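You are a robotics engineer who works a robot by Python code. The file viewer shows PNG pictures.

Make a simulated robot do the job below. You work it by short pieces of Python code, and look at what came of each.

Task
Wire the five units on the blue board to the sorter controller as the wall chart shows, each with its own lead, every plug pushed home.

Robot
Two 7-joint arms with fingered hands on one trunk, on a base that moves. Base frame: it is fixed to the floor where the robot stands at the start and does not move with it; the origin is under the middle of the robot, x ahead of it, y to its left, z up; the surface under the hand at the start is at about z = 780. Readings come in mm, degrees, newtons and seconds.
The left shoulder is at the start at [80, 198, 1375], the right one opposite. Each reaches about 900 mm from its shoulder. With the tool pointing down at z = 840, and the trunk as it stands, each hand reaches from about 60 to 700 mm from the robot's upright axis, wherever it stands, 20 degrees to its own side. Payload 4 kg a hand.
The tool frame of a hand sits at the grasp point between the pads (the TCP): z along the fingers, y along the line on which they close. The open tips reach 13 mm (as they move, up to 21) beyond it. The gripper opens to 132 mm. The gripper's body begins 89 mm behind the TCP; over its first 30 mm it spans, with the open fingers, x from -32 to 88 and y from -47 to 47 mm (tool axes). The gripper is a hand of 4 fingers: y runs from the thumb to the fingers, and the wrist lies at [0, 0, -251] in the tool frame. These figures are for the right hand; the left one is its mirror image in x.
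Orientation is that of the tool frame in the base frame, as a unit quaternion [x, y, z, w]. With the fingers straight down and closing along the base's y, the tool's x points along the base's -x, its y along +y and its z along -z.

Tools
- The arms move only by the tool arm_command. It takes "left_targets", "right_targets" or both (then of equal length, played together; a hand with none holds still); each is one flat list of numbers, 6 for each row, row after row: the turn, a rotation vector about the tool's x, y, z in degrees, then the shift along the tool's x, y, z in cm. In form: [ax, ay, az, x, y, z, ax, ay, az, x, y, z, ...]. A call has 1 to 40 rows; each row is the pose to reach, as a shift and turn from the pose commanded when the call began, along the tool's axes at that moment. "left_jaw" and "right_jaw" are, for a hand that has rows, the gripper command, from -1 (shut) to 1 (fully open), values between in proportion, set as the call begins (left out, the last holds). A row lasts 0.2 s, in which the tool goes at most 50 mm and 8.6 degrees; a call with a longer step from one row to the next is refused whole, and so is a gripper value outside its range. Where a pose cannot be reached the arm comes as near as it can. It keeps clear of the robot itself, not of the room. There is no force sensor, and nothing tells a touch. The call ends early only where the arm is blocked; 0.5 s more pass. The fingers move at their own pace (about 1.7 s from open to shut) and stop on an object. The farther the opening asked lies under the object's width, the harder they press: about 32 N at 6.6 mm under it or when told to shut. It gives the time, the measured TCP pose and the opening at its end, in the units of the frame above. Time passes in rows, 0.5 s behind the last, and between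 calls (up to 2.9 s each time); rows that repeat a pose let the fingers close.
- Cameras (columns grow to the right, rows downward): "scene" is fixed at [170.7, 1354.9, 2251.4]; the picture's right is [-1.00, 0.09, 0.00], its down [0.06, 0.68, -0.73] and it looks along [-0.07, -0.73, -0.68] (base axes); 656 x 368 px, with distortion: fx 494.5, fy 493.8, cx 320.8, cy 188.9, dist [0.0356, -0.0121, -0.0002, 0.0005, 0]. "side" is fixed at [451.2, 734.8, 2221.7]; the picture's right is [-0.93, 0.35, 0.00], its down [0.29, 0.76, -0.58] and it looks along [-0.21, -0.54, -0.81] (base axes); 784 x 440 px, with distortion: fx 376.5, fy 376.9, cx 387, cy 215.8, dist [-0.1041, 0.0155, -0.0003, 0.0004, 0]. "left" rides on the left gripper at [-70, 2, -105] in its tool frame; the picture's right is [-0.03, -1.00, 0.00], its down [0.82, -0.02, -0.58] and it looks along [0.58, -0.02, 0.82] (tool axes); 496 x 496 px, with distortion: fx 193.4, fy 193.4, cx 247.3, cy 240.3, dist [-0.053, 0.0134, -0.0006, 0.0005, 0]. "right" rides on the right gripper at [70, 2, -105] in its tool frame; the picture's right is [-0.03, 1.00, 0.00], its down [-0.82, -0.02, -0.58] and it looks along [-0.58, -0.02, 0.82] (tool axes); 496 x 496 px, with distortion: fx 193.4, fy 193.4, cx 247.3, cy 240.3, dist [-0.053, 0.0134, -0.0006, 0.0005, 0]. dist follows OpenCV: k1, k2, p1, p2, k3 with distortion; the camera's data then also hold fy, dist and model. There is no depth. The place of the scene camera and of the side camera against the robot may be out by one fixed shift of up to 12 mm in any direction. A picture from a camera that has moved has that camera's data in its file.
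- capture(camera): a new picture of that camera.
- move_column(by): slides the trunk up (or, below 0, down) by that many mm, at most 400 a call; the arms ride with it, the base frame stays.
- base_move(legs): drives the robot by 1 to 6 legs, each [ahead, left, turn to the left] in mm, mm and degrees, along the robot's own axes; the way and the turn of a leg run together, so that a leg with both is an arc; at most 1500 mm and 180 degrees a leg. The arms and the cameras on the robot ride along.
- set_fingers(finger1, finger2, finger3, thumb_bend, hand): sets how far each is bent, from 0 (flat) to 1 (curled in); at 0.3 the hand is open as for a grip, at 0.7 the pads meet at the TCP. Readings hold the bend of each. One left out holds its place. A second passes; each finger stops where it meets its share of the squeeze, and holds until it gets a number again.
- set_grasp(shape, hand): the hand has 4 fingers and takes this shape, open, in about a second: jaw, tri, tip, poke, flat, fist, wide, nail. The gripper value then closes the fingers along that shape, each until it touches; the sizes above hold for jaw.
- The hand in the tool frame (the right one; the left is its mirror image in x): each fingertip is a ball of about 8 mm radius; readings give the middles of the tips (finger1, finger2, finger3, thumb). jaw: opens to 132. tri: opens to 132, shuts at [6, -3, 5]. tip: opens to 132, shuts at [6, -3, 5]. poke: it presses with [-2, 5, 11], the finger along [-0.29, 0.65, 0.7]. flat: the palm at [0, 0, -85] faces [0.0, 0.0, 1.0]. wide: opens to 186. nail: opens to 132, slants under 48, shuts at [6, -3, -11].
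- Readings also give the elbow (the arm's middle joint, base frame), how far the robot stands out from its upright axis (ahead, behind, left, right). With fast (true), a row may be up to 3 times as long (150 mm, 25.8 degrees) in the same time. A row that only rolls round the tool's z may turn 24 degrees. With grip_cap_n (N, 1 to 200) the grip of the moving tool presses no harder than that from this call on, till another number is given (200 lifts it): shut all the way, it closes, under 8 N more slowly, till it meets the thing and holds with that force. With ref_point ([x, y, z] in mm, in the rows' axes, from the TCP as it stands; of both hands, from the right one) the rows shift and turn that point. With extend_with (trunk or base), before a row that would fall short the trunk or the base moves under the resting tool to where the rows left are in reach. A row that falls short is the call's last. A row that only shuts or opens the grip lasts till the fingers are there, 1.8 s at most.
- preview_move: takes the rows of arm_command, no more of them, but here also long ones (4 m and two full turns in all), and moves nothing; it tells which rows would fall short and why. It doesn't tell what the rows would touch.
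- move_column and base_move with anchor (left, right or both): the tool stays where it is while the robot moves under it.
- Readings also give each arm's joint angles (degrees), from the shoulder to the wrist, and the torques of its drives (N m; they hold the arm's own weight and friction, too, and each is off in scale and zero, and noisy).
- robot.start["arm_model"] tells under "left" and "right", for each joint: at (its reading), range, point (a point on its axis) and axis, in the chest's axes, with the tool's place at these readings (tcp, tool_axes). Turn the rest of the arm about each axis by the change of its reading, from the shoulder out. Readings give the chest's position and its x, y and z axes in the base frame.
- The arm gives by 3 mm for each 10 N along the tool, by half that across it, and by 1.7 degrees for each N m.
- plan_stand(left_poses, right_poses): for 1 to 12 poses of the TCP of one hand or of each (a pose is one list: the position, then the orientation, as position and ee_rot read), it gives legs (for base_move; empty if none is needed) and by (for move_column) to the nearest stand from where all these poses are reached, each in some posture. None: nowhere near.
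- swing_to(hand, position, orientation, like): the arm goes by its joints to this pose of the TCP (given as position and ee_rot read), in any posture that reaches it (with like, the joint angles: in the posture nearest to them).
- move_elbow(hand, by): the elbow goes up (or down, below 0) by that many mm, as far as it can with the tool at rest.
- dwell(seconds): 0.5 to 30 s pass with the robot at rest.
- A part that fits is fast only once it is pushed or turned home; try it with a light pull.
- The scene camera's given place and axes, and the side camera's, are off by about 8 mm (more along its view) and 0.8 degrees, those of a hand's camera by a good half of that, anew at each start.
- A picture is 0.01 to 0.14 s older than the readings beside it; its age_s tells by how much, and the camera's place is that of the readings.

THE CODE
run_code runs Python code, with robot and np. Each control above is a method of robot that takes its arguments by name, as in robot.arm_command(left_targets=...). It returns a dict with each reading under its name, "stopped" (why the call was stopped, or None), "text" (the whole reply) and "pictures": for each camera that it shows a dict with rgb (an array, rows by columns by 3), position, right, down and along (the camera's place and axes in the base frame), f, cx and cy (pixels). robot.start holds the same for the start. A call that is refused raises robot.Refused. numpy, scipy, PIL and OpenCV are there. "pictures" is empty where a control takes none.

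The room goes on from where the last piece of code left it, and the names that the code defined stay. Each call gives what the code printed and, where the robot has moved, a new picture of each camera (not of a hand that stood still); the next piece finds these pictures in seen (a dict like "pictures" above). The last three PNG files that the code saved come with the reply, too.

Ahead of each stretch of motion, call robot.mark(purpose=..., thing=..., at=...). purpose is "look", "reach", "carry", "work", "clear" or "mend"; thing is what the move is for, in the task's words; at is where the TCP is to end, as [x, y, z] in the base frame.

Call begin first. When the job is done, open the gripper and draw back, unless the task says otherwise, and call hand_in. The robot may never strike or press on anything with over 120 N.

Request:
begin()

```text
The code runs in /workdir/runs/start0.
clock: 0.0
left_position: [339.6, 499.5, 1025.5]
left_ee_rot: [0.0, 1.0, 0.0, 0.0]
left_gripper_width: 131.9
left_shape: jaw
left_bend: [0.3, 0.3, 0.3, 0.3]
left_fingertips: [[-18.7, 74.1, 4.6], [17.9, 73.7, 4.9], [18.6, -73.1, 5.2], [-18.3, -74.0, 4.8]]
left_joint angles: [49.4, -18.9, 80.1, 56.8, 106.1, 163.6, 146.7]
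left_joint torques: [-0.62, 8.75, 12.29, 5.84, -0.08, 0.1, 0.03]
left_elbow: [152.7, 279.2, 1164.2]
right_position: [373.1, -111.2, 1026.6]
right_ee_rot: [0.0, 1.0, 0.0, -0.001]
right_gripper_width: 131.8
right_shape: jaw
right_bend: [0.3, 0.3, 0.3, 0.3]
right_fingertips: [[17.6, 73.8, 5.7], [-17.8, 74.4, 5.2], [-18.1, -73.7, 4.8], [17.7, -73.3, 4.9]]
right_joint angles: [-16.4, -48.1, 92.0, 74.2, 105.8, 163.9, 32.2]
right_joint torques: [-1.02, 4.78, 11.45, 6.62, -0.13, -0.16, 0.08]
right_elbow: [97.8, -194.5, 1165.5]
trunk travel left (down, up): [-784.0, 56.0]
robot x, y, heading: [2.3, 3.2, 0.3]
stands out: [434.0, 275.0, 583.0, 300.0]
chest position: [1.9, 1.3, 1374.8]
chest axes: [[1.0, 0.0, -0.0012], [0.0, 1.0, -0.0008], [0.0012, 0.0008, 1.0]]
at 0 s; pictures: scene, right, left, side
```

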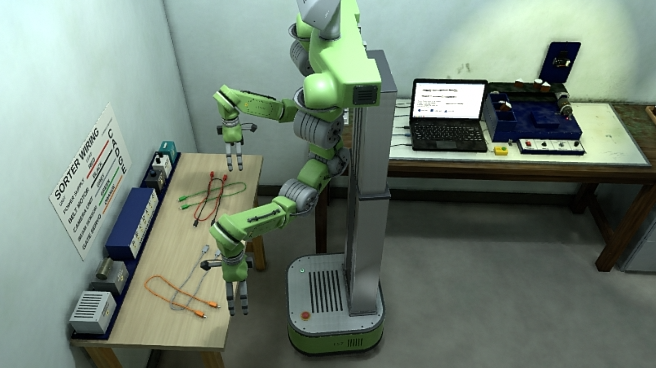

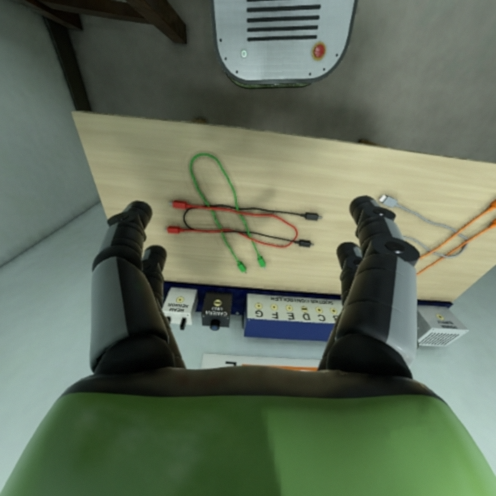

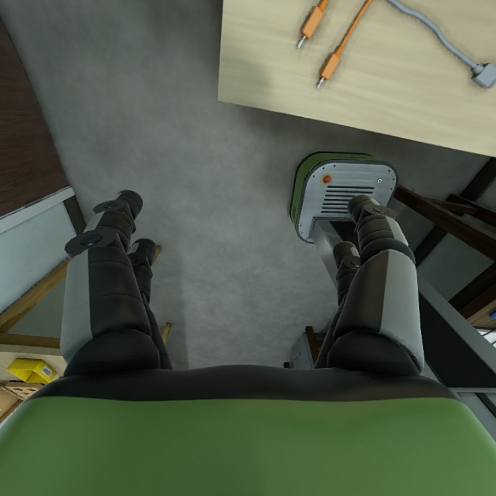

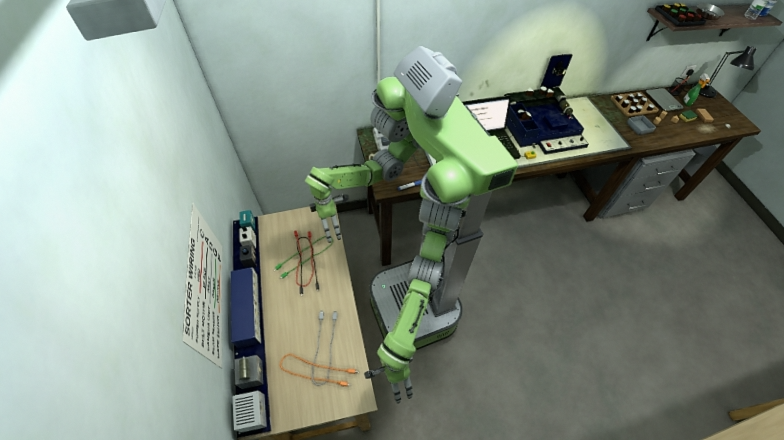

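```python
import numpy as np, cv2, json
from PIL import Image
S=robot.start
print(S.keys())
for k,v in S['pictures'].items():
    print(k,{a:(b if a!='rgb' else b.shape) for a,b in v.items()})
print(S['arm_model'])
def crop(p,box,s,name):
    im=Image.fromarray(p['rgb'] if isinstance(p,dict) else p).crop(box)
    im=im.resize((im.width*s,im.height*s),Image.LANCZOS); im.save(name)
P=S['pictures']
crop(P['scene'],(30,90,270,368),4,'a.png')
crop(P['side'],(170,190,410,440),4,'b.png')
crop(P['right'],(140,130,496,380),3,'c.png')
```

```text
dict_keys(['stopped', 'text', 'clock', 'left_position', 'left_ee_rot', 'left_gripper_width', 'left_shape', 'left_bend', 'left_fingertips', 'left_joint angles', 'left_joint torques', 'left_elbow', 'right_position', 'right_ee_rot', 'right_gripper_width', 'right_shape', 'right_bend', 'right_fingertips', 'right_joint angles', 'right_joint torques', 'right_elbow', 'trunk travel left (down, up)', 'robot x, y, heading', 'stands out', 'chest position', 'chest axes', 'pictures', 'arm_model'])
scene {'position': array([ 170.7, 1354.9, 2251.4]), 'right': array([-0.9959,  0.0905,  0.    ]), 'down': array([ 0.0619,  0.6813, -0.7294]), 'along': array([-0.066 , -0.7264, -0.6841]), 'f': 494.5, 'cx': 320.8, 'cy': 188.9, 'fy': 493.8, 'dist': array([ 0.0356, -0.0121, -0.0002,  0.0005,  0.    ]), 'model': 'radial', 'age_s': 0.127, 'rgb': (368, 656, 3)}
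right {'position': array([ 303.8, -109.1, 1129.5]), 'right': array([ 2.490e-02,  9.997e-01, -2.000e-04]), 'down': array([ 0.8167, -0.0203,  0.5767]), 'along': array([ 0.5765, -0.0145, -0.817 ]), 'f': 193.4, 'cx': 247.3, 'cy': 240.3, 'fy': 193.4, 'dist': array([-0.053 ,  0.0134, -0.0006,  0.0005,  0.    ]), 'model': 'radial', 'age_s': 0.112, 'rgb': (496, 496, 3)}
left {'position': array([ 409.2,  500.5, 1131.3]), 'right': array([ 2.460e-02, -9.997e-01, -1.000e-04]), 'down': array([-0.816 , -0.0201,  0.5777]), 'along': array([-0.5776, -0.0141, -0.8162]), 'f': 193.4, 'cx': 247.3, 'cy': 240.3, 'fy': 193.4, 'dist': array([-0.053 ,  0.0134, -0.0006,  0.0005,  0.    ]), 'model': 'radial', 'age_s': 0.12, 'rgb': (496, 496, 3)}
side {'position': array([ 451.2,  734.8, 2221.7]), 'right': array([-0.9349,  0.3548,  0.    ]), 'down': array([ 0.2888,  0.761 , -0.5809]), 'along': array([-0.2061, -0.5431, -0.814 ]), 'f': 376.5, 'cx': 387.0, 'cy': 215.8, 'fy': 376.9, 'dist': array([-0.1041,  0.0155, -0.0003,  0.0004,  0.    ]), 'model': 'radial', 'age_s': 0.105, 'rgb': (440, 784, 3)}
{'left': {'at': [49.37, -18.9, 80.1, 56.8, 106.07, 163.61, 146.71], 'range': [[-107.0, 107.0], [-66.0, 124.0], [-26.0, 95.0], [2.0, 147.0], [-164.0, 164.0], [-164.0, 164.0], [-172.0, 172.0]], 'point': [[78.3, 196.3, 100.4], [78.4, 196.4, 0.4], [43.2, 155.3, -158.6], [150.4, 280.2, -207.7], [217.5, 358.4, -193.5], [336.7, 497.3, -95.8], [336.8, 497.4, -165.8]], 'axis': [[-0.0012, -0.0008, 1.0], [0.7589, -0.6512, 0.0003], [0.7589, -0.6512, 0.0003], [0.7589, -0.6512, 0.0003], [-0.5744, -0.6696, -0.4707], [-0.7245, -0.4759, 0.4986], [-0.0015, -0.001, 1.0]], 'slides': [False, False, False, False, False, False, False], 'tcp': [337.1, 497.6, -347.2], 'tool_axes': [[-1.0, -0.0001, -0.0015], [-0.0001, 1.0, 0.001], [0.0015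, 0.001, -1.0]]}, 'right': {'at': [-16.41, -48.13, 92.0, 74.18, 105.83, 163.86, 32.24], 'range': [[-107.0, 107.0], [-66.0, 124.0], [-26.0, 95.0], [2.0, 147.0], [-164.0, 164.0], [-164.0, 164.0], [-172.0, 172.0]], 'point': [[78.3, -198.7, 100.1], [78.4, -198.7, 0.1], [-41.4, -233.9, -112.2], [95.2, -193.6, -208.1], [194.1, -164.5, -193.8], [369.7, -112.8, -96.0], [369.8, -112.8, -166.0]], 'axis': [[0.0012, 0.0008, -1.0], [0.2825, -0.9593, -0.0005], [0.2825, -0.9593, -0.0005], [0.2825, -0.9593, -0.0005], [0.846, 0.2489, 0.4715], [0.7332, 0.4623, -0.4987], [0.0014, 0.001, -1.0]], 'slides': [False, False, False, False, False, False, False], 'tcp': [370.0, -112.6, -347.3], 'tool_axes': [[-1.0, 0.0001, -0.0014], [0.0001, 1.0, 0.001], [0.0014, 0.001, -1.0]]}}
at 0 s; pictures: a.png, b.png, c.png
```

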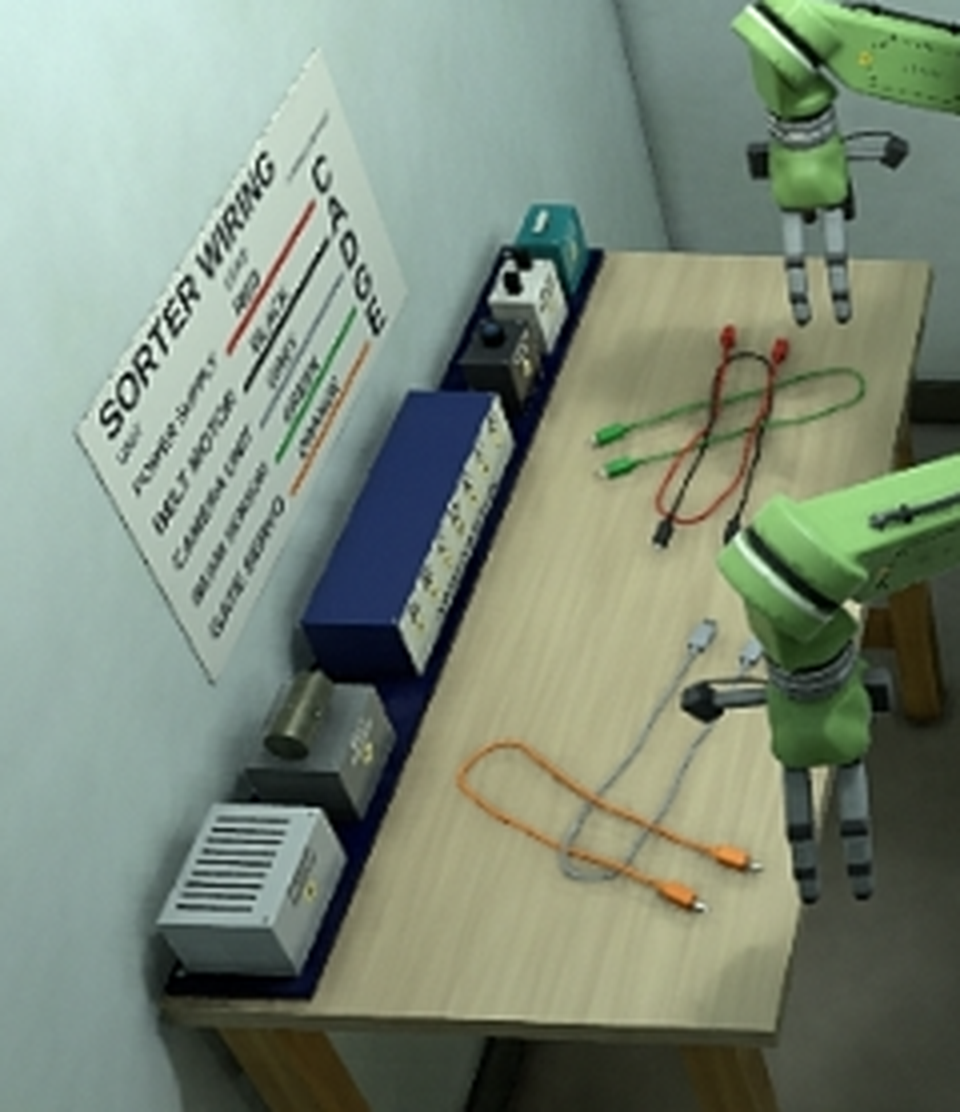

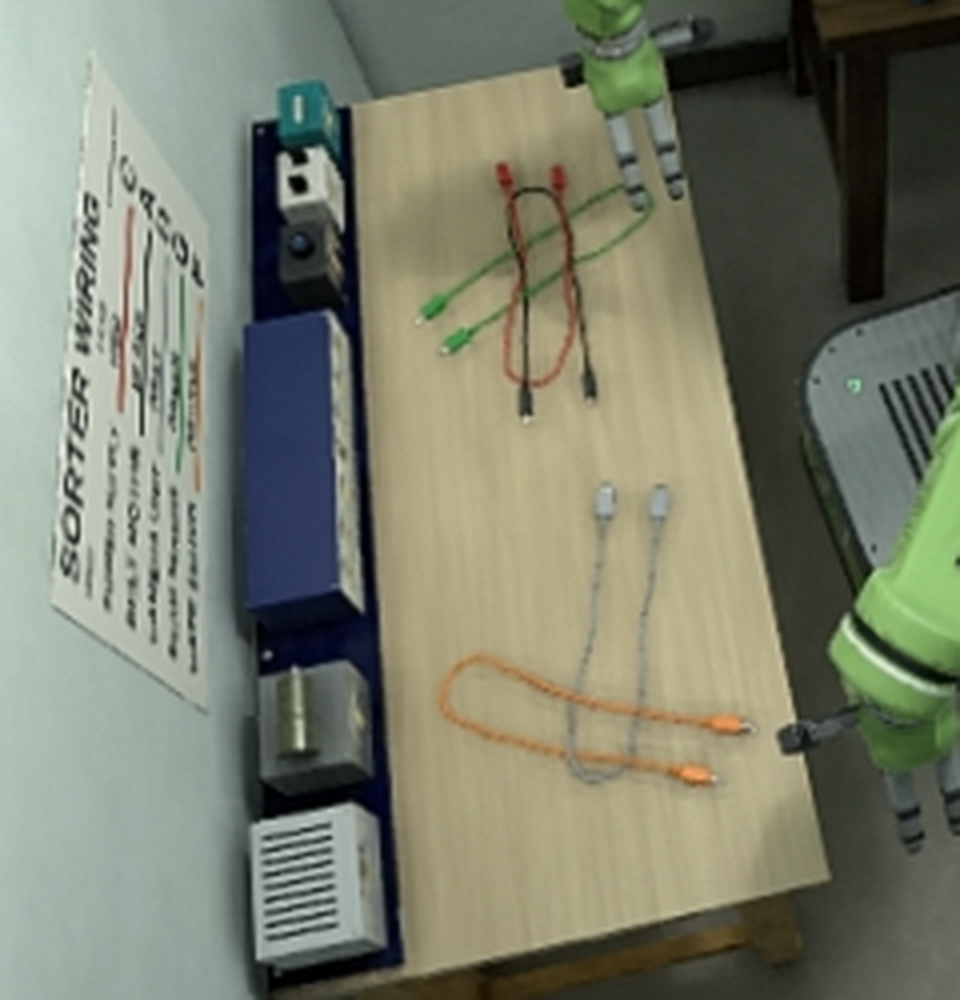

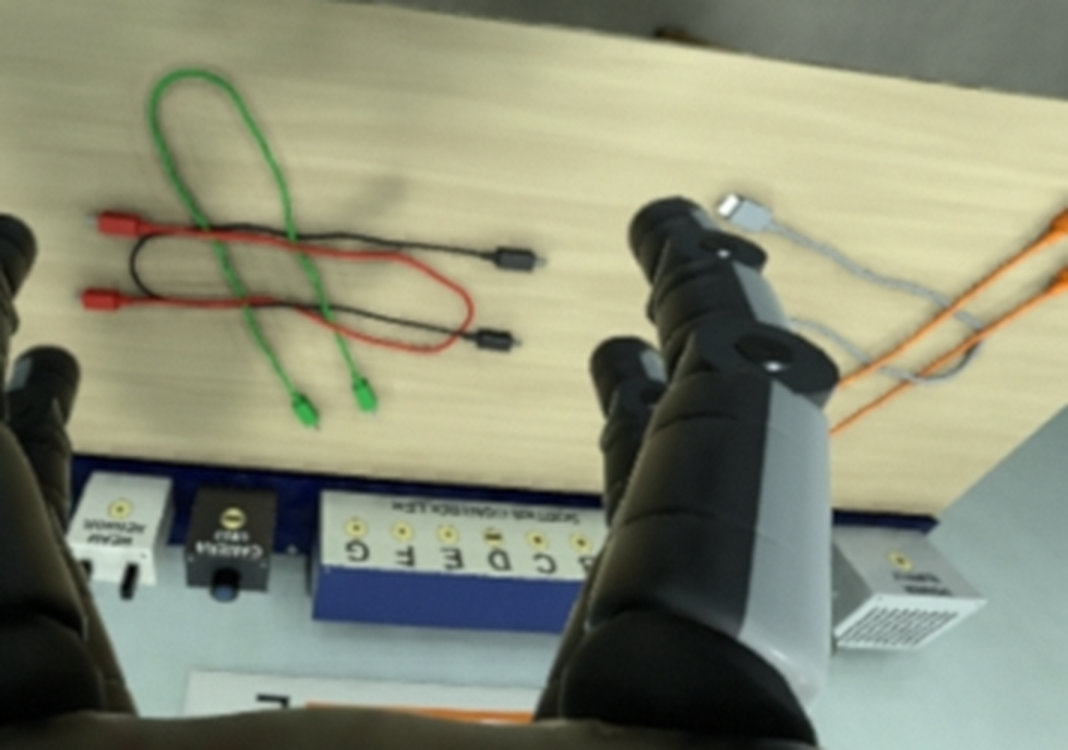

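```python
from scipy.spatial.transform import Rotation as Rot
def KD(p): return np.array([[p['f'],0,p['cx']],[0,p.get('fy',p['f']),p['cy']],[0,0,1.]]),np.array(p['dist'],float)
def Rc(p): return np.array([p['right'],p['down'],p['along']]).T
def ray(p,uv):
    K,D=KD(p)
    n=cv2.undistortPointsIter(np.array(uv,float).reshape(-1,1,2),K,D,None,None,(cv2.TERM_CRITERIA_COUNT|cv2.TERM_CRITERIA_EPS,100,1e-9)).reshape(-1,2)
    d=np.c_[n,np.ones(len(n))]@Rc(p).T
    d/=np.linalg.norm(d,axis=1)[:,None]
    return d[0] if np.ndim(uv)==1 else d
def onz(p,uv,z):
    d=ray(p,uv); o=np.array(p['position'])
    return o+d*((z-o[2])/d[...,2])[...,None]
def onplane(p,uv,pt,n):
    d=ray(p,uv); o=np.array(p['position'])
    return o+d*(((np.array(pt)-o)@n)/(d@n))[...,None]
def proj(p,X):
    X=np.array(X,float); sh=X.shape
    c=(X.reshape(-1,3)-p['position'])@Rc(p)
    K,D=KD(p)
    x=c[:,0]/c[:,2];y=c[:,1]/c[:,2];r2=x*x+y*y
    k=1+D[0]*r2+D[1]*r2*r2+D[4]*r2**3
    xd=x*k+2*D[2]*x*y+D[3]*(r2+2*x*x); yd=y*k+D[2]*(r2+2*y*y)+2*D[3]*x*y
    uv=np.c_[K[0,0]*xd+K[0,2],K[1,1]*yd+K[1,2]]
    uv[c[:,2]<=0]=-1e4
    return uv.reshape(sh[:-1]+(2,))
def tri(obs):
    A=np.zeros((3,3));b=np.zeros(3)
    for p,uv in obs:
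        d=ray(p,uv);M=np.eye(3)-np.outer(d,d);A+=M;b+=M@p['position']
    X=np.linalg.solve(A,b)
    return X,[np.round(proj(p,X)-uv,1) for p,uv in obs]
def rect(p,o,u,v,W,H,s=1.):
    # image col along u, row along v; s px/mm
    a,b=np.meshgrid(np.arange(int(W*s))/s,np.arange(int(H*s))/s)
    X=np.array(o)+a[...,None]*np.array(u)+b[...,None]*np.array(v)
    uv=proj(p,X).astype(np.float32)
    return cv2.remap(p['rgb'],uv[...,0],uv[...,1],cv2.INTER_CUBIC)
sc,sd,rr,ll=P['scene'],P['side'],P['right'],P['left']
def c4(x,y,x0,y0,s=4): return np.array([x0+(x+.5)/s-.5,y0+(y+.5)/s-.5])
# chart corners
for a,b in [((76,432),(52,602)),((318,48),(91,52)),((408,298),(208,228)),((213,683),(208,714))]:
    print(tri([(sc,c4(*a,30,90)),(sd,c4(*b,170,190))]))
print('table')
print(tri([(sc,c4(777,1033,30,90)),(sd,c4(830,878,170,190)),(ll,(218.5,100))]))
print(tri([(sc,c4(933,262,30,90)),(rr,(72,112))]))
print(tri([(sc,c4(730,338,30,90)),(sd,c4(505,176,170,190)),(rr,c4(100,299,140,130,3))]))
print(tri([(sc,c4(661,534,30,90)),(sd,c4(527,403,170,190)),(rr,c4(495,339,140,130,3))]))
print(tri([(sc,c4(680,896,30,90)),(sd,c4(695,775,170,190)),(ll,(312,22))]))
```

```text
(array([ 845.20444415,  283.33413262, 1273.22452998]), [array([-1.1,  0.2]), array([ 1. , -0.6])])
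(array([ 768.55735387, -146.68595633, 1304.84972889]), [array([-2.6,  0.7]), array([ 2.4, -1.6])])
(array([ 777.14790551, -170.47872335, 1004.88115269]), [array([-2.7,  0.9]), array([ 2.3, -1.6])])
(array([843.08210512, 286.17873216, 994.54458363]), [array([-1.9,  0.5]), array([ 1.6, -1.1])])
table
(array([411.02290903, 540.2515521 , 820.44487406]), [array([-3.1,  1.7]), array([ 0.7, -2.2]), array([-0.8,  4.1])])
(array([ 284.13342883, -269.81492386,  930.93547839]), [array([-4. ,  1.2]), array([-17.3, -24.2])])
(array([ 494.81289775, -252.43166285,  839.47844558]), [array([-1.1,  4.2]), array([ 2.6, -3.3]), array([-1.7,  6.4])])
(array([544.12603332,   3.76860295, 814.74101833]), [array([-0.3,  4.2]), array([ 0.8, -4. ]), array([0.7, 3.7])])
(array([486.82959177, 432.28416287, 855.1928923 ]), [array([-2. ,  1.8]), array([ 2.9, -1. ]), array([ 6.5, -6.3])])
at 0 s; pictures: none, as the robot has not moved
```

```python
ims=[]
for k in ['scene','side','right','left']:
    im=rect(P[k],[900,650,780],[0,-1,0],[-1,0,0],1200,700,0.7)
    cv2.putText(im,k,(10,20),0,0.7,(255,0,0),2)
    ims.append(im)
Image.fromarray(np.vstack([np.hstack(ims[:2]),np.hstack(ims[2:])])).save('a.png')
print(onz(sc,c4(933,262,30,90),780),onz(rr,(72,112),780))
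print(onz(sc,c4(777,1033,30,90),780),onz(sd,c4(830,878,170,190),780),onz(ll,(218.5,100),780))
o=np.array([845,300,1320]);u=np.array([-0.17,-0.985,0]);
ims=[rect(P[k],o+[10,50,0],u,[0,0,-1],560,400,1.5) for k in ['scene','side']]
Image.fromarray(np.hstack(ims)).save('b.png')
```

```text
[ 278.2774014  -462.92696188  780.        ] [ 299.33126399 -382.48774796  780.        ]
[408.34290437 512.23547819 780.        ] [414.79567437 540.57668342 780.        ] [416.45068514 543.8904144  780.        ]
at 0 s; pictures: a.png, b.png
```

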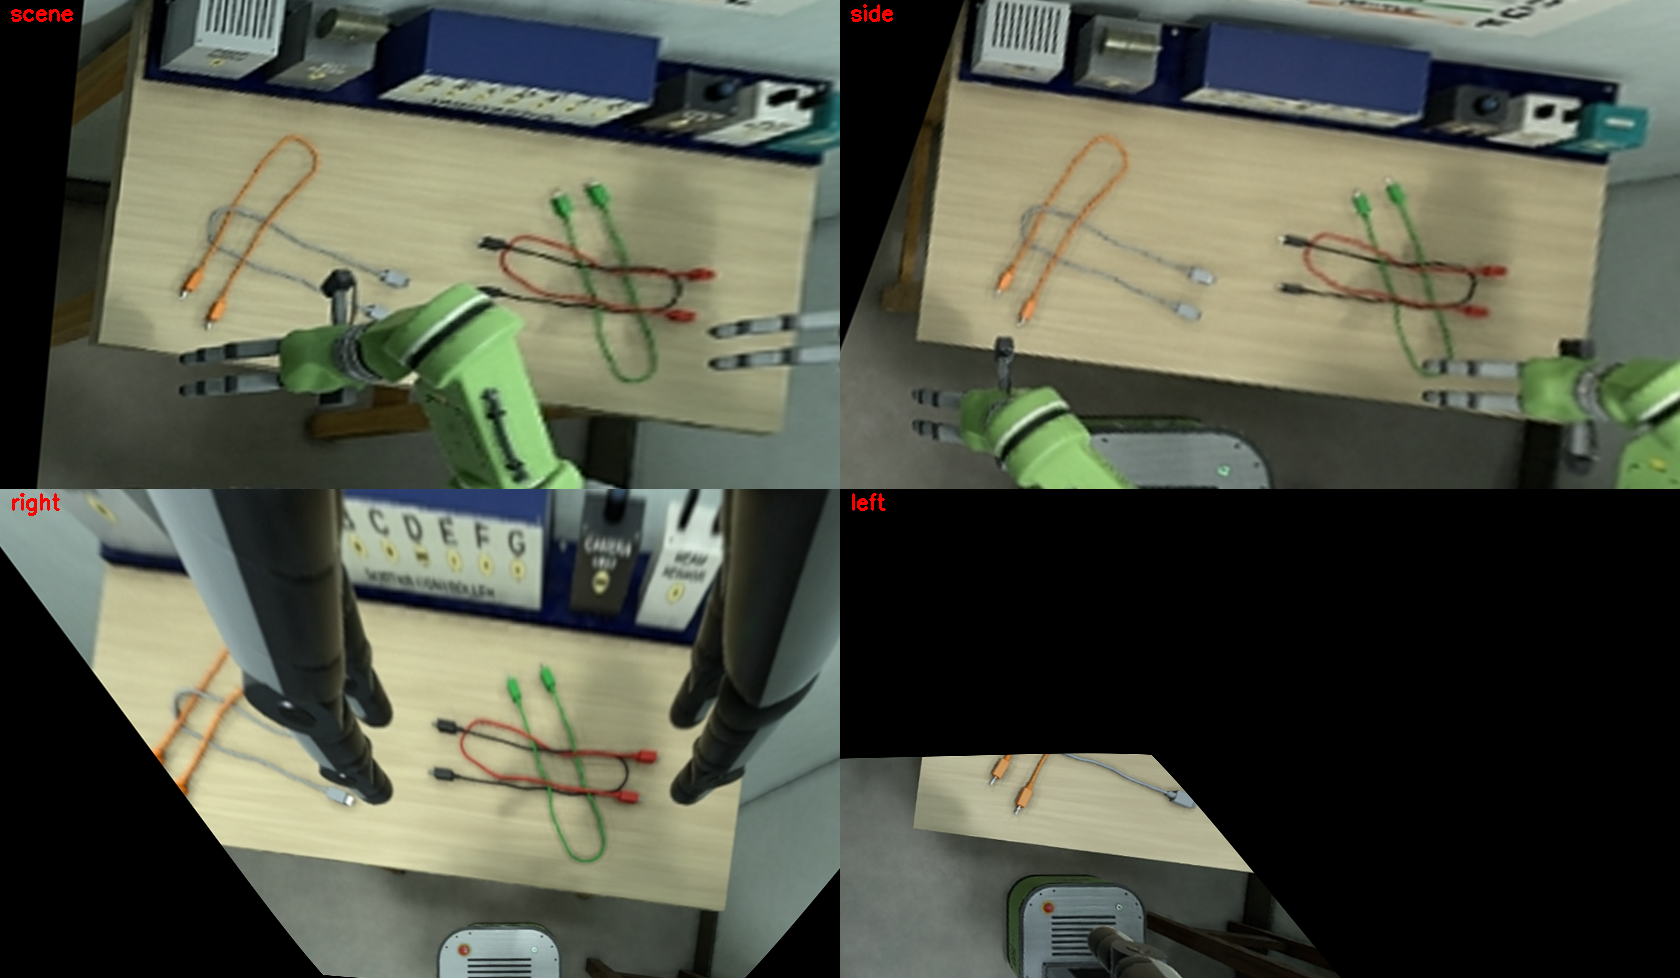

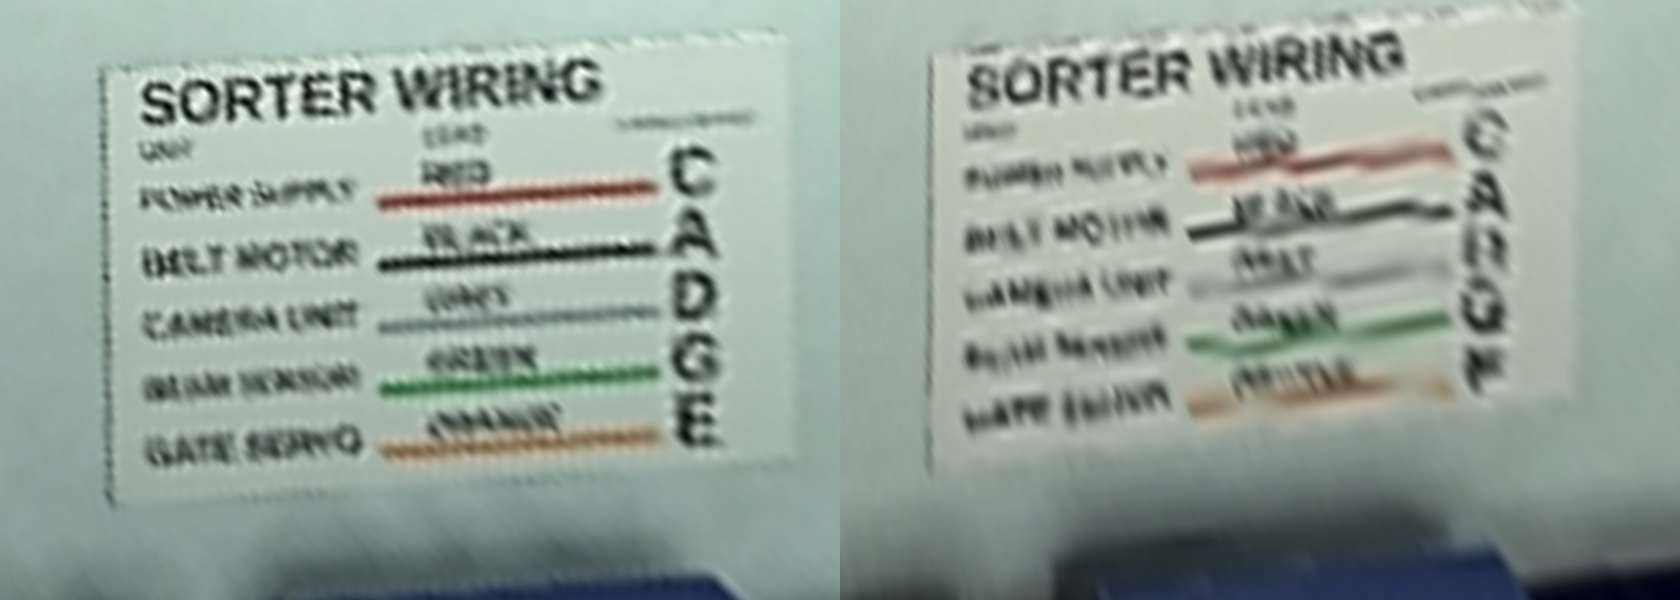

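```python
im=rect(rr,[680,80,785],[0,-1,0],[-1,0,0],400,330,3); Image.fromarray(im).save('a.png')
im=rect(ll,[540,500,785],[0,-1,0],[-1,0,0],400,130,4); Image.fromarray(im).save('b.png')
crop(sc,(190,60,300,330),5,'c0.png')
a=Image.fromarray(sc['rgb']).crop((205,105,265,180)).resize((600,750),Image.LANCZOS)
b=Image.fromarray(sc['rgb']).crop((195,245,255,320)).resize((600,750),Image.LANCZOS)
c=Image.fromarray(sd['rgb']).crop((360,335,420,410)).resize((600,750),Image.LANCZOS)
Image.fromarray(np.hstack([a,b,c])).save('c.png')
f=lambda x,y:c4(x,y,140,130,3)
print('ctrl bottom',onz(rr,f(322,491),790),onz(rr,f(603,509),790))
print('board edge',onz(rr,f(75,455),785),onz(rr,f(600,494),785),onz(rr,f(935,515),785))
print('table edge',onz(rr,(72,112),780),onz(rr,(490,162),780),onz(ll,(218.5,100),780),onz(ll,(490,155),780))
```

```text
ctrl bottom [ 717.19744672 -120.28689156  790.        ] [751.97366811 140.77373063 790.        ]
board edge [ 672.33053832 -333.54147356  785.        ] [736.39023347 135.77428531 785.        ] [785.31557207 487.34020866 785.        ]
table edge [ 299.33126399 -382.48774796  780.        ] [390.02725064 323.28125913 780.        ] [416.45068514 543.8904144  780.        ] [355.05524589  71.07008013 780.        ]
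at 0 s; pictures: b.png, c0.png, c.png
```

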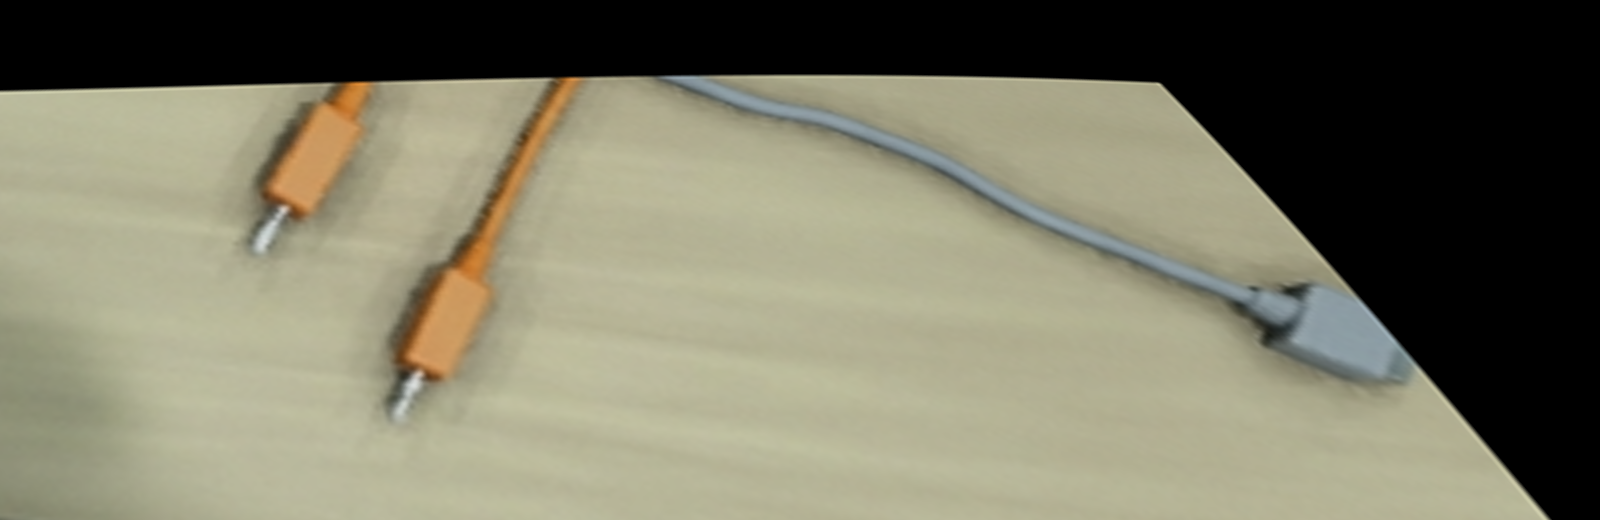

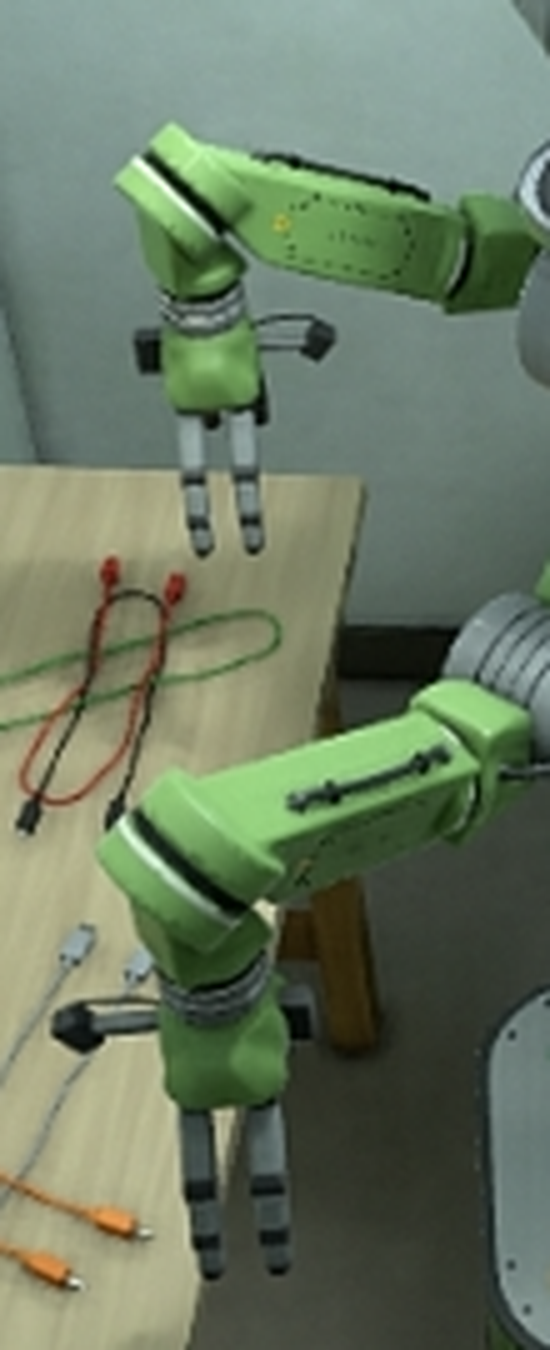

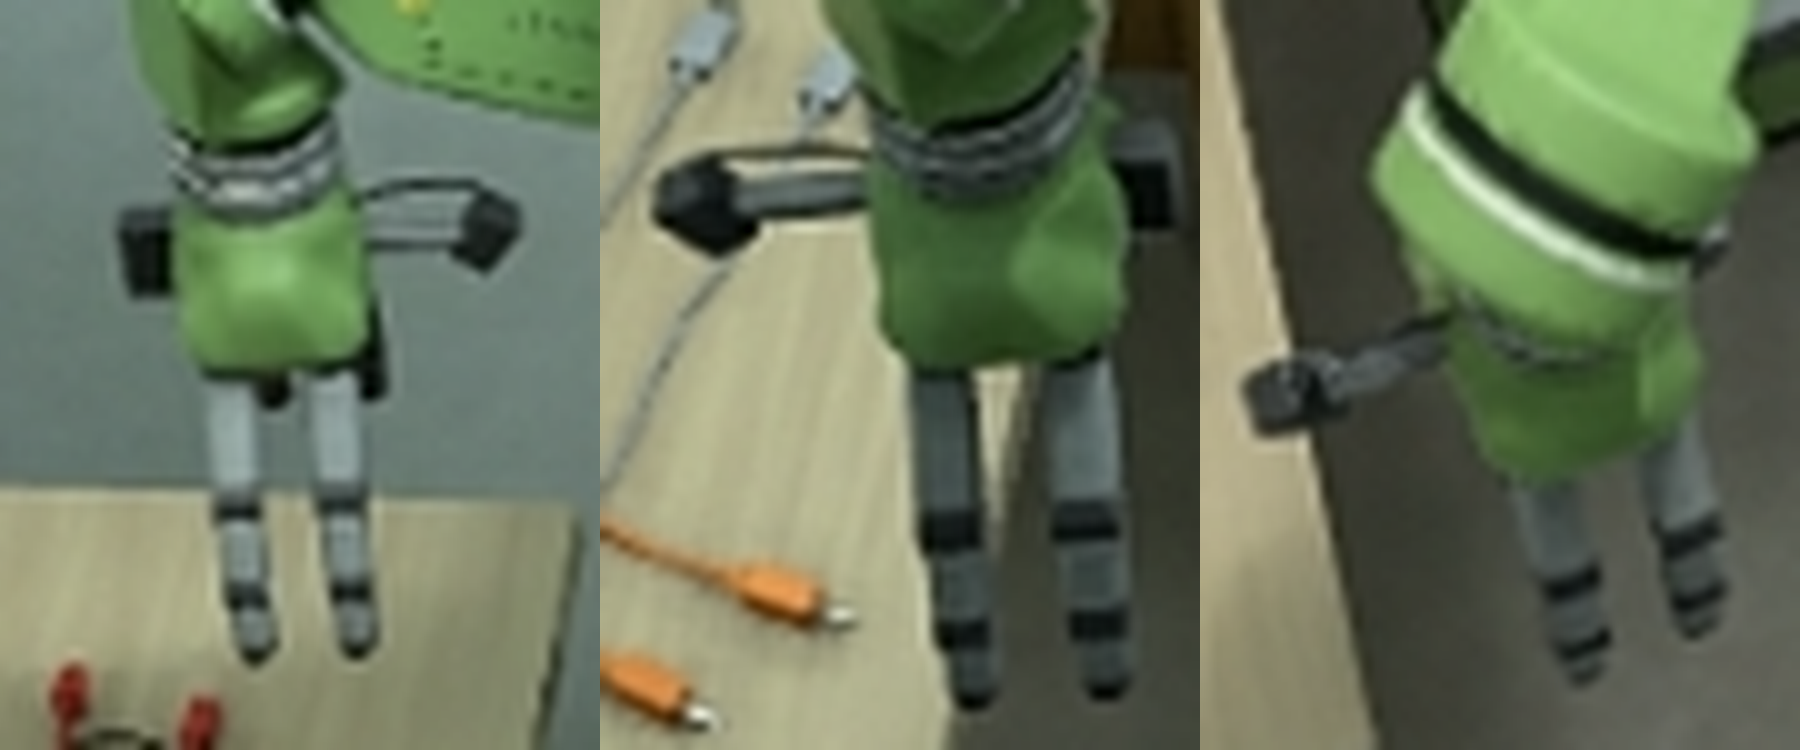

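View /workdir/runs/start0/a.png

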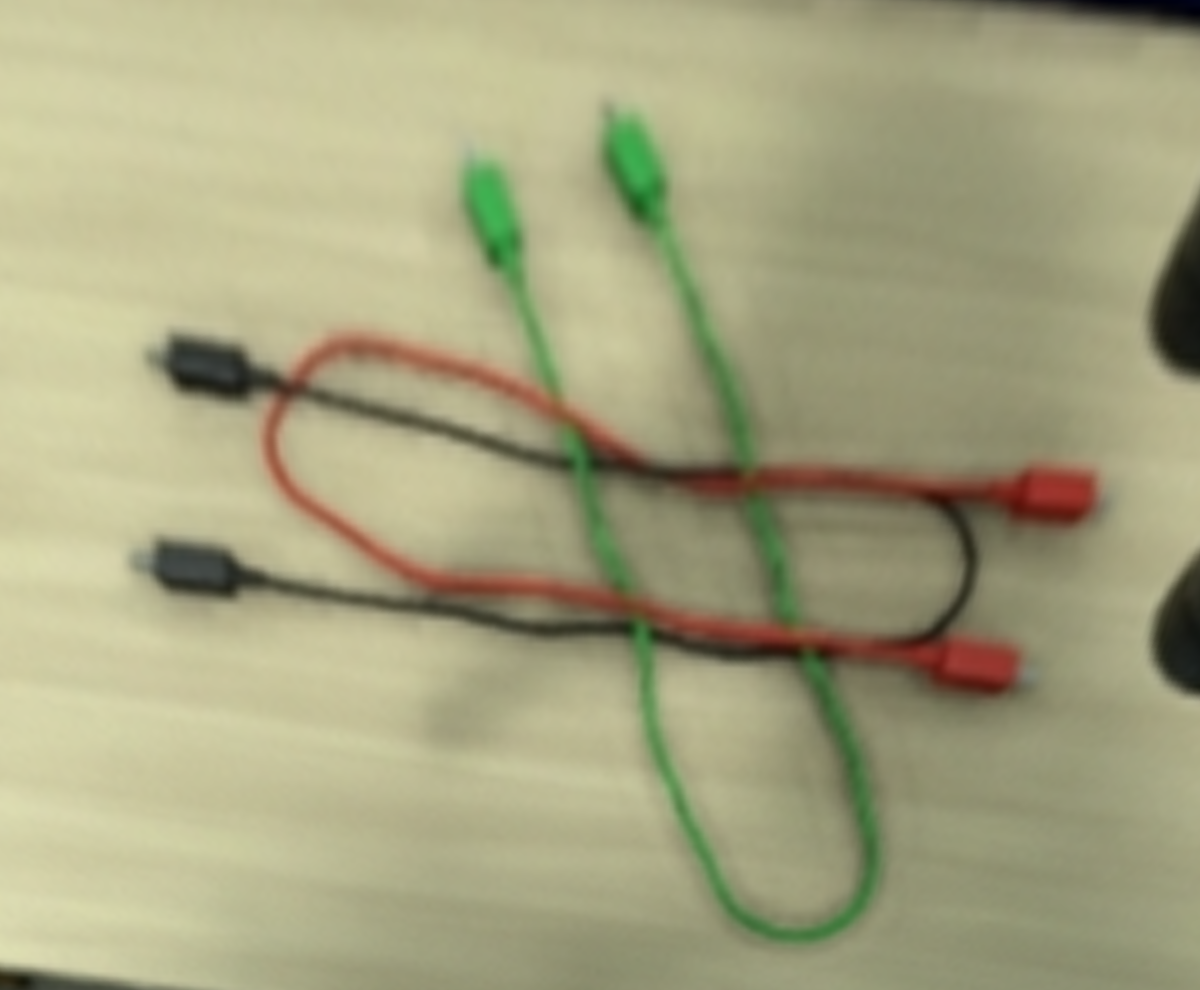

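```python
yaw0=np.radians(-7.4)
N=np.array([np.cos(yaw0),np.sin(yaw0),0]);U=np.array([-np.sin(yaw0),np.cos(yaw0),0]);Z=np.array([0,0,1.])
p0=np.array([717.2,-120.3,790])
o=p0+U*720+Z*130
a=rect(rr,o,-U,-Z,1050,160,1.7); b=rect(sc,o+[-8,-45,0],-U,-Z,1050,160,1.7)
Image.fromarray(np.vstack([a,b])).save('b.png')
for nm,xy in dict(G=(356,526),F=(402,530),E=(448,533),D=(493,537),C=(538,540),B=(581,543),cam=(233,518),beam=(120,509),pw=(901,561),top1=(322,565),top2=(590,581)).items():
    X=onplane(rr,f(*xy),p0,N); print(nm,X.round(1),round(X@U,1))
AM=S['arm_model']
def fk(side,q):
    m=AM[side];T=np.eye(4);pts=[]
    for i in range(7):
        a=np.array(m['axis'][i]);a=a/np.linalg.norm(a);p=np.array(m['point'][i])
        R=Rot.from_rotvec(a*np.radians(q[i]-m['at'][i])).as_matrix()
        pts.append(T[:3,:3]@p+T[:3,3])
        Ti=np.eye(4);Ti[:3,:3]=R;Ti[:3,3]=p-R@p;T=T@Ti
    return T[:3,:3]@np.array(m['tcp'])+T[:3,3],T[:3,:3]@np.array(m['tool_axes']).T,np.array(pts)
from scipy.optimize import least_squares
def ik(side,p,R,q0=None):
    m=AM[side];lo,hi=np.array(m['range']).T
    q0=np.clip(np.array(m['at'] if q0 is None else q0,float),lo+.01,hi-.01)
    def r(q):
        pp,RR,_=fk(side,q)
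        return np.r_[pp-p,200*Rot.from_matrix(RR@R.T).as_rotvec(),0.002*(q-q0)]
    s=least_squares(r,q0,bounds=(lo,hi),max_nfev=60)
    return s.x,np.linalg.norm(s.fun[:6])
def Rtool(side,yaw,tilt=0,roll=0):
    # yaw: heading (deg) of the side away from the camera; tilt: fingers lean forward
    R0=np.diag([-1,1,-1.]) if side=='right' else np.diag([1,-1,-1.])
    return Rot.from_euler('z',yaw,degrees=True).as_matrix()@Rot.from_euler('x',roll,degrees=True).as_matrix()@Rot.from_euler('y',-tilt,degrees=True).as_matrix()@R0
```

```text
G [720.9 -91.5 824.9] 2.1
F [726.  -52.3 826.1] 41.6
E [731.2 -12.7 826.4] 81.6
D [736.3  26.4 827.9] 121.0
C [741.4  66.2 828.5] 161.1
B [746.4 104.7 829.3] 200.0
cam [ 707.6 -194.6  825.1] -101.8
beam [ 695.4 -288.   824.5] -196.0
pw [786.6 414.  832.7] 511.9
top1 [ 717.2 -120.2  863.9] -26.8
top2 [745.7  99.1 865.9] 194.4
at 0 s; pictures: b.png
```

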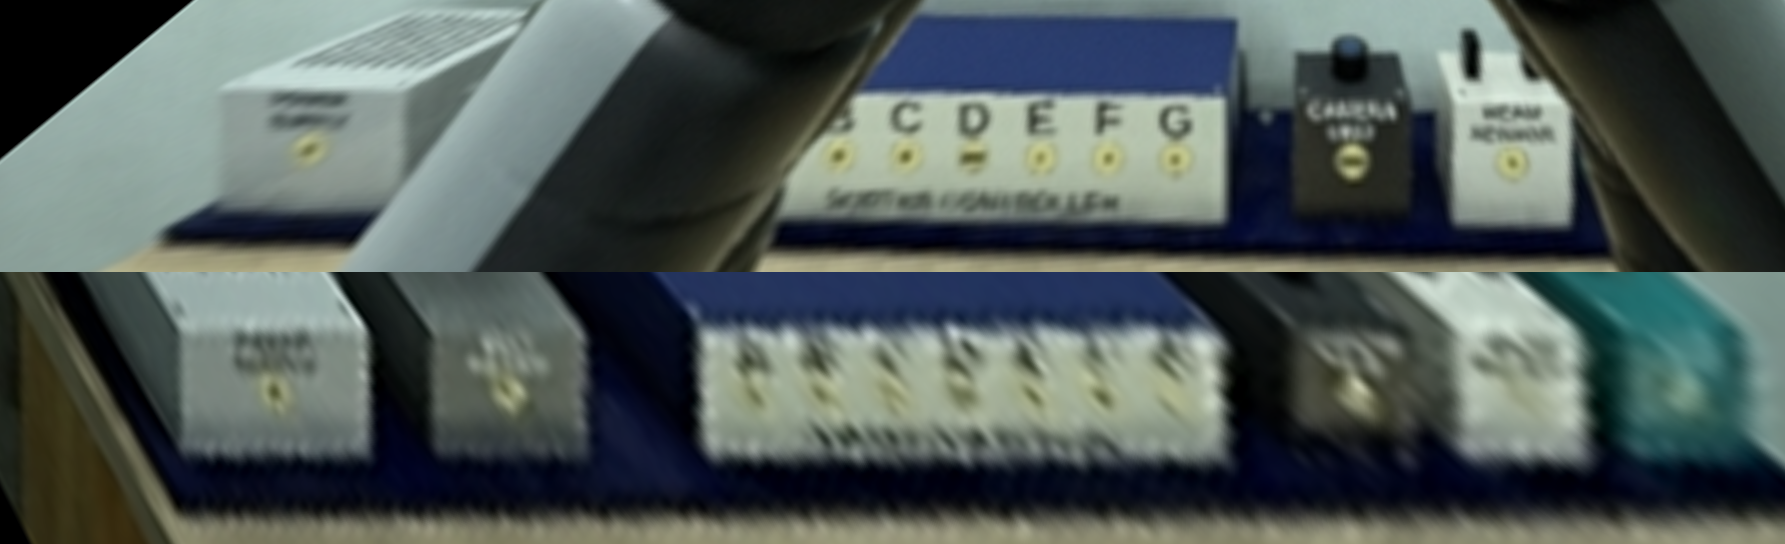

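```python
def nu(n,u,z): return N*n+U*u+Z*z
pl={'g1':(628,-131,15),'g2':(612,-84,16),'k1':(558,11,80),'k2':(491,15,83),'r1':(515,-272,-92),'r2':(458,-246,-93),
    'y1':(510,132,-110),'y2':(456,150,-112),'o1':(500,422,152),'o2':(459,389,155)}
so={'servo':-290,'beam':-196,'cam':-102,'G':2,'E':82,'D':121,'C':161,'A':241,'belt':385,'pw':512}
def test(side,bn,bu,dz,p,h):
    Rb=Rot.from_euler('z',yaw0).as_matrix();c=nu(bn,bu,1375+dz)
    best=None
    q0=np.array(AM[side]['at'],float)
    pr=Rb.T@(p-c);sh=np.array([78,198 if side=='left' else -198,0]);az=np.degrees(np.arctan2(*(pr-sh)[[1,0]]))
    rel=(h+7.4-az+180)%360-180
    q0[0]=az if side=='left' else -az; q0[6]=rel+30 if side=='left' else -rel+30
    q,e=ik(side,pr,Rb.T@Rtool(side,h),q0)
    return q,e
for bn,bu,dz in [(150,0,0),(150,0,-80),(150,200,-80)]:
  print(bn,bu,dz)
  for side in ['right','left']:
    ok=[]
    for k,(x,y,h) in pl.items():
        d=np.array([np.cos(np.radians(h)),np.sin(np.radians(h)),0])
        q,e=test(side,bn,bu,dz,np.array([x,y,794])-20*d,h)
        if e<1: ok.append(f'{k}({q[6]:.0f})')
    for k,u in so.items():
        q,e=test(side,bn,bu,dz,nu(692,u,835),-7.4)
        if e<1: ok.append(k)
    print(' ',side,ok)
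```

```text
150 0 0
  right ['g1(54)', 'g2(60)', 'k1(8)', 'k2(11)', 'r1(143)', 'r2(150)', 'servo', 'beam', 'cam', 'G', 'E', 'D']
  left ['g1(114)', 'g2(110)', 'k1(165)', 'k2(172)', 'r1(26)', 'r2(27)', 'y1(-51)', 'y2(-56)', 'o1(164)', 'o2(166)', 'cam', 'G', 'E', 'D', 'C', 'A', 'belt', 'pw']
150 0 -80
  right ['g1(45)', 'g2(51)', 'k1(-1)', 'k2(1)', 'r1(133)', 'r2(140)', 'servo', 'beam', 'cam', 'G', 'E', 'D', 'C']
  left ['g1(104)', 'g2(100)', 'k1(155)', 'k2(163)', 'r1(17)', 'r2(17)', 'y1(-62)', 'y2(-67)', 'o1(154)', 'o2(156)', 'beam', 'cam', 'G', 'E', 'D', 'C', 'A', 'belt', 'pw']
150 200 -80
  right ['g1(16)', 'g2(21)', 'k1(-31)', 'k2(-31)', 'r1(100)', 'r2(99)', 'y1(172)', 'o1(-42)', 'o2(-46)', 'servo', 'beam', 'cam', 'G', 'E', 'D', 'C', 'A', 'belt']
  left ['g2(127)', 'y1(-24)', 'y2(-21)', 'o1(172)', 'G', 'E', 'D', 'C', 'A', 'belt', 'pw']
at 0 s; pictures: none, as the robot has not moved
```

```python
for bn,bu,dz in [(150,100,-80),(170,100,-120),(170,130,-120),(190,130,-150),(170,160,-150)]:
  print(bn,bu,dz)
  for side in ['right','left']:
    ok=[]
    for k,(x,y,h) in pl.items():
        d=np.array([np.cos(np.radians(h)),np.sin(np.radians(h)),0])
        q,e=test(side,bn,bu,dz,np.array([x,y,794])-20*d,h)
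        if e<1: ok.append(f'{k}({q[6]:.0f})')
    for k,u in so.items():
        q,e=test(side,bn,bu,dz,nu(692,u,835),-7.4)
        if e<1: ok.append(k+f'[{q[5]:.0f}]')
    print(' ',side,ok)
print(onz(rr,(280,87),0),onz(rr,(280,87),100),onz(rr,(280,82),250))
print('legs',onz(rr,(200,119),0),onz(rr,(365,141),0))
```

```text
150 100 -80
  right ['g1(30)', 'g2(36)', 'k1(-15)', 'k2(-13)', 'r1(115)', 'r2(118)', 'o2(-34)', 'servo[125]', 'beam[128]', 'cam[129]', 'G[128]', 'E[125]', 'D[123]', 'C[119]', 'A[111]']
  left ['g1(118)', 'g2(113)', 'k1(169)', 'k2(172)', 'r1(31)', 'r2(29)', 'y1(-41)', 'y2(-40)', 'o1(166)', 'o2(171)', 'cam[96]', 'G[117]', 'E[124]', 'D[126]', 'C[128]', 'A[129]', 'belt[129]', 'pw[124]']
170 100 -120
  right ['g1(24)', 'g2(30)', 'k1(-20)', 'k2(-17)', 'r1(108)', 'r2(110)', 'y1(172)', 'o1(-27)', 'o2(-38)', 'servo[135]', 'beam[138]', 'cam[140]', 'G[138]', 'E[136]', 'D[135]', 'C[132]', 'A[124]']
  left ['g1(113)', 'g2(108)', 'k1(164)', 'k2(172)', 'r1(26)', 'r2(25)', 'y1(-48)', 'y2(-46)', 'o1(156)', 'o2(161)', 'cam[115]', 'G[129]', 'E[135]', 'D[138]', 'C[139]', 'A[141]', 'belt[141]', 'pw[135]']
170 130 -120
  right ['g1(19)', 'g2(25)', 'k1(-25)', 'k2(-22)', 'r1(103)', 'r2(103)', 'y1(172)', 'o1(-36)', 'o2(-41)', 'servo[134]', 'beam[137]', 'cam[139]', 'G[138]', 'E[137]', 'D[136]', 'C[134]', 'A[128]']
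  left ['g1(117)', 'g2(113)', 'k1(168)', 'k2(172)', 'r1(31)', 'r2(29)', 'y1(-42)', 'y2(-39)', 'o1(161)', 'o2(166)', 'cam[107]', 'G[126]', 'E[133]', 'D[136]', 'C[138]', 'A[141]', 'belt[141]', 'pw[137]']
190 130 -150
  right ['g1(14)', 'g2(20)', 'k1(-29)', 'k2(-26)', 'r1(96)', 'r2(96)', 'y1(172)', 'o1(-38)', 'o2(-44)', 'servo[144]', 'beam[147]', 'cam[148]', 'G[148]', 'E[147]', 'D[145]', 'C[143]', 'A[137]', 'belt[112]']
  left ['g1(114)', 'g2(108)', 'k1(164)', 'k2(172)', 'r1(28)', 'r2(26)', 'y1(-46)', 'y2(-43)', 'o1(151)', 'o2(158)', 'cam[119]', 'G[136]', 'E[143]', 'D[146]', 'C[147]', 'A[150]', 'belt[150]', 'pw[147]']
170 160 -150
  right ['g1(9)', 'g2(15)', 'k1(-35)', 'k2(-34)', 'r1(92)', 'r2(91)', 'y1(172)', 'o1(-44)', 'o2(-49)', 'servo[139]', 'beam[145]', 'cam[147]', 'G[147]', 'E[146]', 'D[145]', 'C[143]', 'A[137]', 'belt[116]']
  left ['g1(118)', 'g2(112)', 'k1(167)', 'k2(172)', 'r1(34)', 'r2(30)', 'y1(-43)', 'y2(-40)', 'o1(160)', 'o2(168)', 'G[129]', 'E[138]', 'D[141]', 'C[144]', 'A[147]', 'belt[149]', 'pw[146]']
[228.6352548   45.13084793   0.        ] [235.28994672  31.47605838 100.        ] [230.60873676  10.06166325 250.        ]
legs [ 348.53318424 -348.64016936    0.        ] [465.83577991 517.2443385    0.        ]
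at 0 s; pictures: none, as the robot has not moved
```

```python
LOG=[]
views=[]
def pose(r,side): return np.array(r[side+'_position'],float),Rot.from_quat(r[side+'_ee_rot']).as_matrix()
last=S
def keep(r,side,tag,p=None):
    p=dict(r['pictures'][side]) if p is None else dict(p)
    p['side']=side;p['tag']=tag;p['tcp'],p['R']=pose(r,side);p['tips']=np.array(r[side+'_fingertips']);
    views.append(p);return p
v0=keep(S,'right','start');vl0=keep(S,'left','start')
robot.mark(purpose='reach',thing='green lead',at=[545,-67,906])
r=robot.base_move(legs=[[182,103.5,-7.4]]);last=r
print(r['text'])
c=robot.capture(camera='right');print(c.keys());print(c['text'])
```

```text
clock: 2.2
left_position: [588.7, 543.0, 1024.4]
left_ee_rot: [0.064, 0.998, -0.002, -0.002]
left_gripper_width: 131.9
left_shape: jaw
left_bend: [0.3, 0.3, 0.3, 0.3]
left_fingertips: [[-18.7, 74.1, 4.6], [17.9, 73.7, 4.9], [18.6, -73.1, 5.2], [-18.3, -74.0, 4.8]]
left_joint angles: [49.3, -18.8, 80.2, 56.5, 106.0, 163.7, 146.7]
left_joint torques: [-0.04, 8.16, 12.61, 5.82, -0.13, 0.18, -0.01]
left_elbow: [374.0, 350.5, 1164.4]
right_position: [543.4, -66.8, 1025.4]
right_ee_rot: [0.064, 0.998, -0.002, -0.003]
right_gripper_width: 131.8
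right_shape: jaw
right_bend: [0.3, 0.3, 0.3, 0.3]
right_fingertips: [[17.6, 73.8, 5.7], [-17.8, 74.4, 5.2], [-18.1, -73.7, 4.8], [17.7, -73.3, 4.9]]
right_joint angles: [-16.4, -48.1, 92.2, 73.9, 105.7, 163.9, 32.2]
right_joint torques: [-0.99, 4.0, 11.66, 7.0, -0.2, -0.09, 0.07]
right_elbow: [257.9, -112.1, 1166.5]
trunk travel left (down, up): [-784.0, 56.0]
robot x, y, heading: [187.1, 90.1, -7.2]
stands out: [437.0, 275.0, 583.0, 299.0]
chest position: [189.8, 92.3, 1374.0]
chest axes: [[0.992, -0.1264, -0.003], [0.1264, 0.992, -0.0017], [0.0032, 0.0013, 1.0]]
dict_keys(['stopped', 'text', 'taken', 'pictures'])
taken
at 2 s; pictures: scene, right, left, side
```

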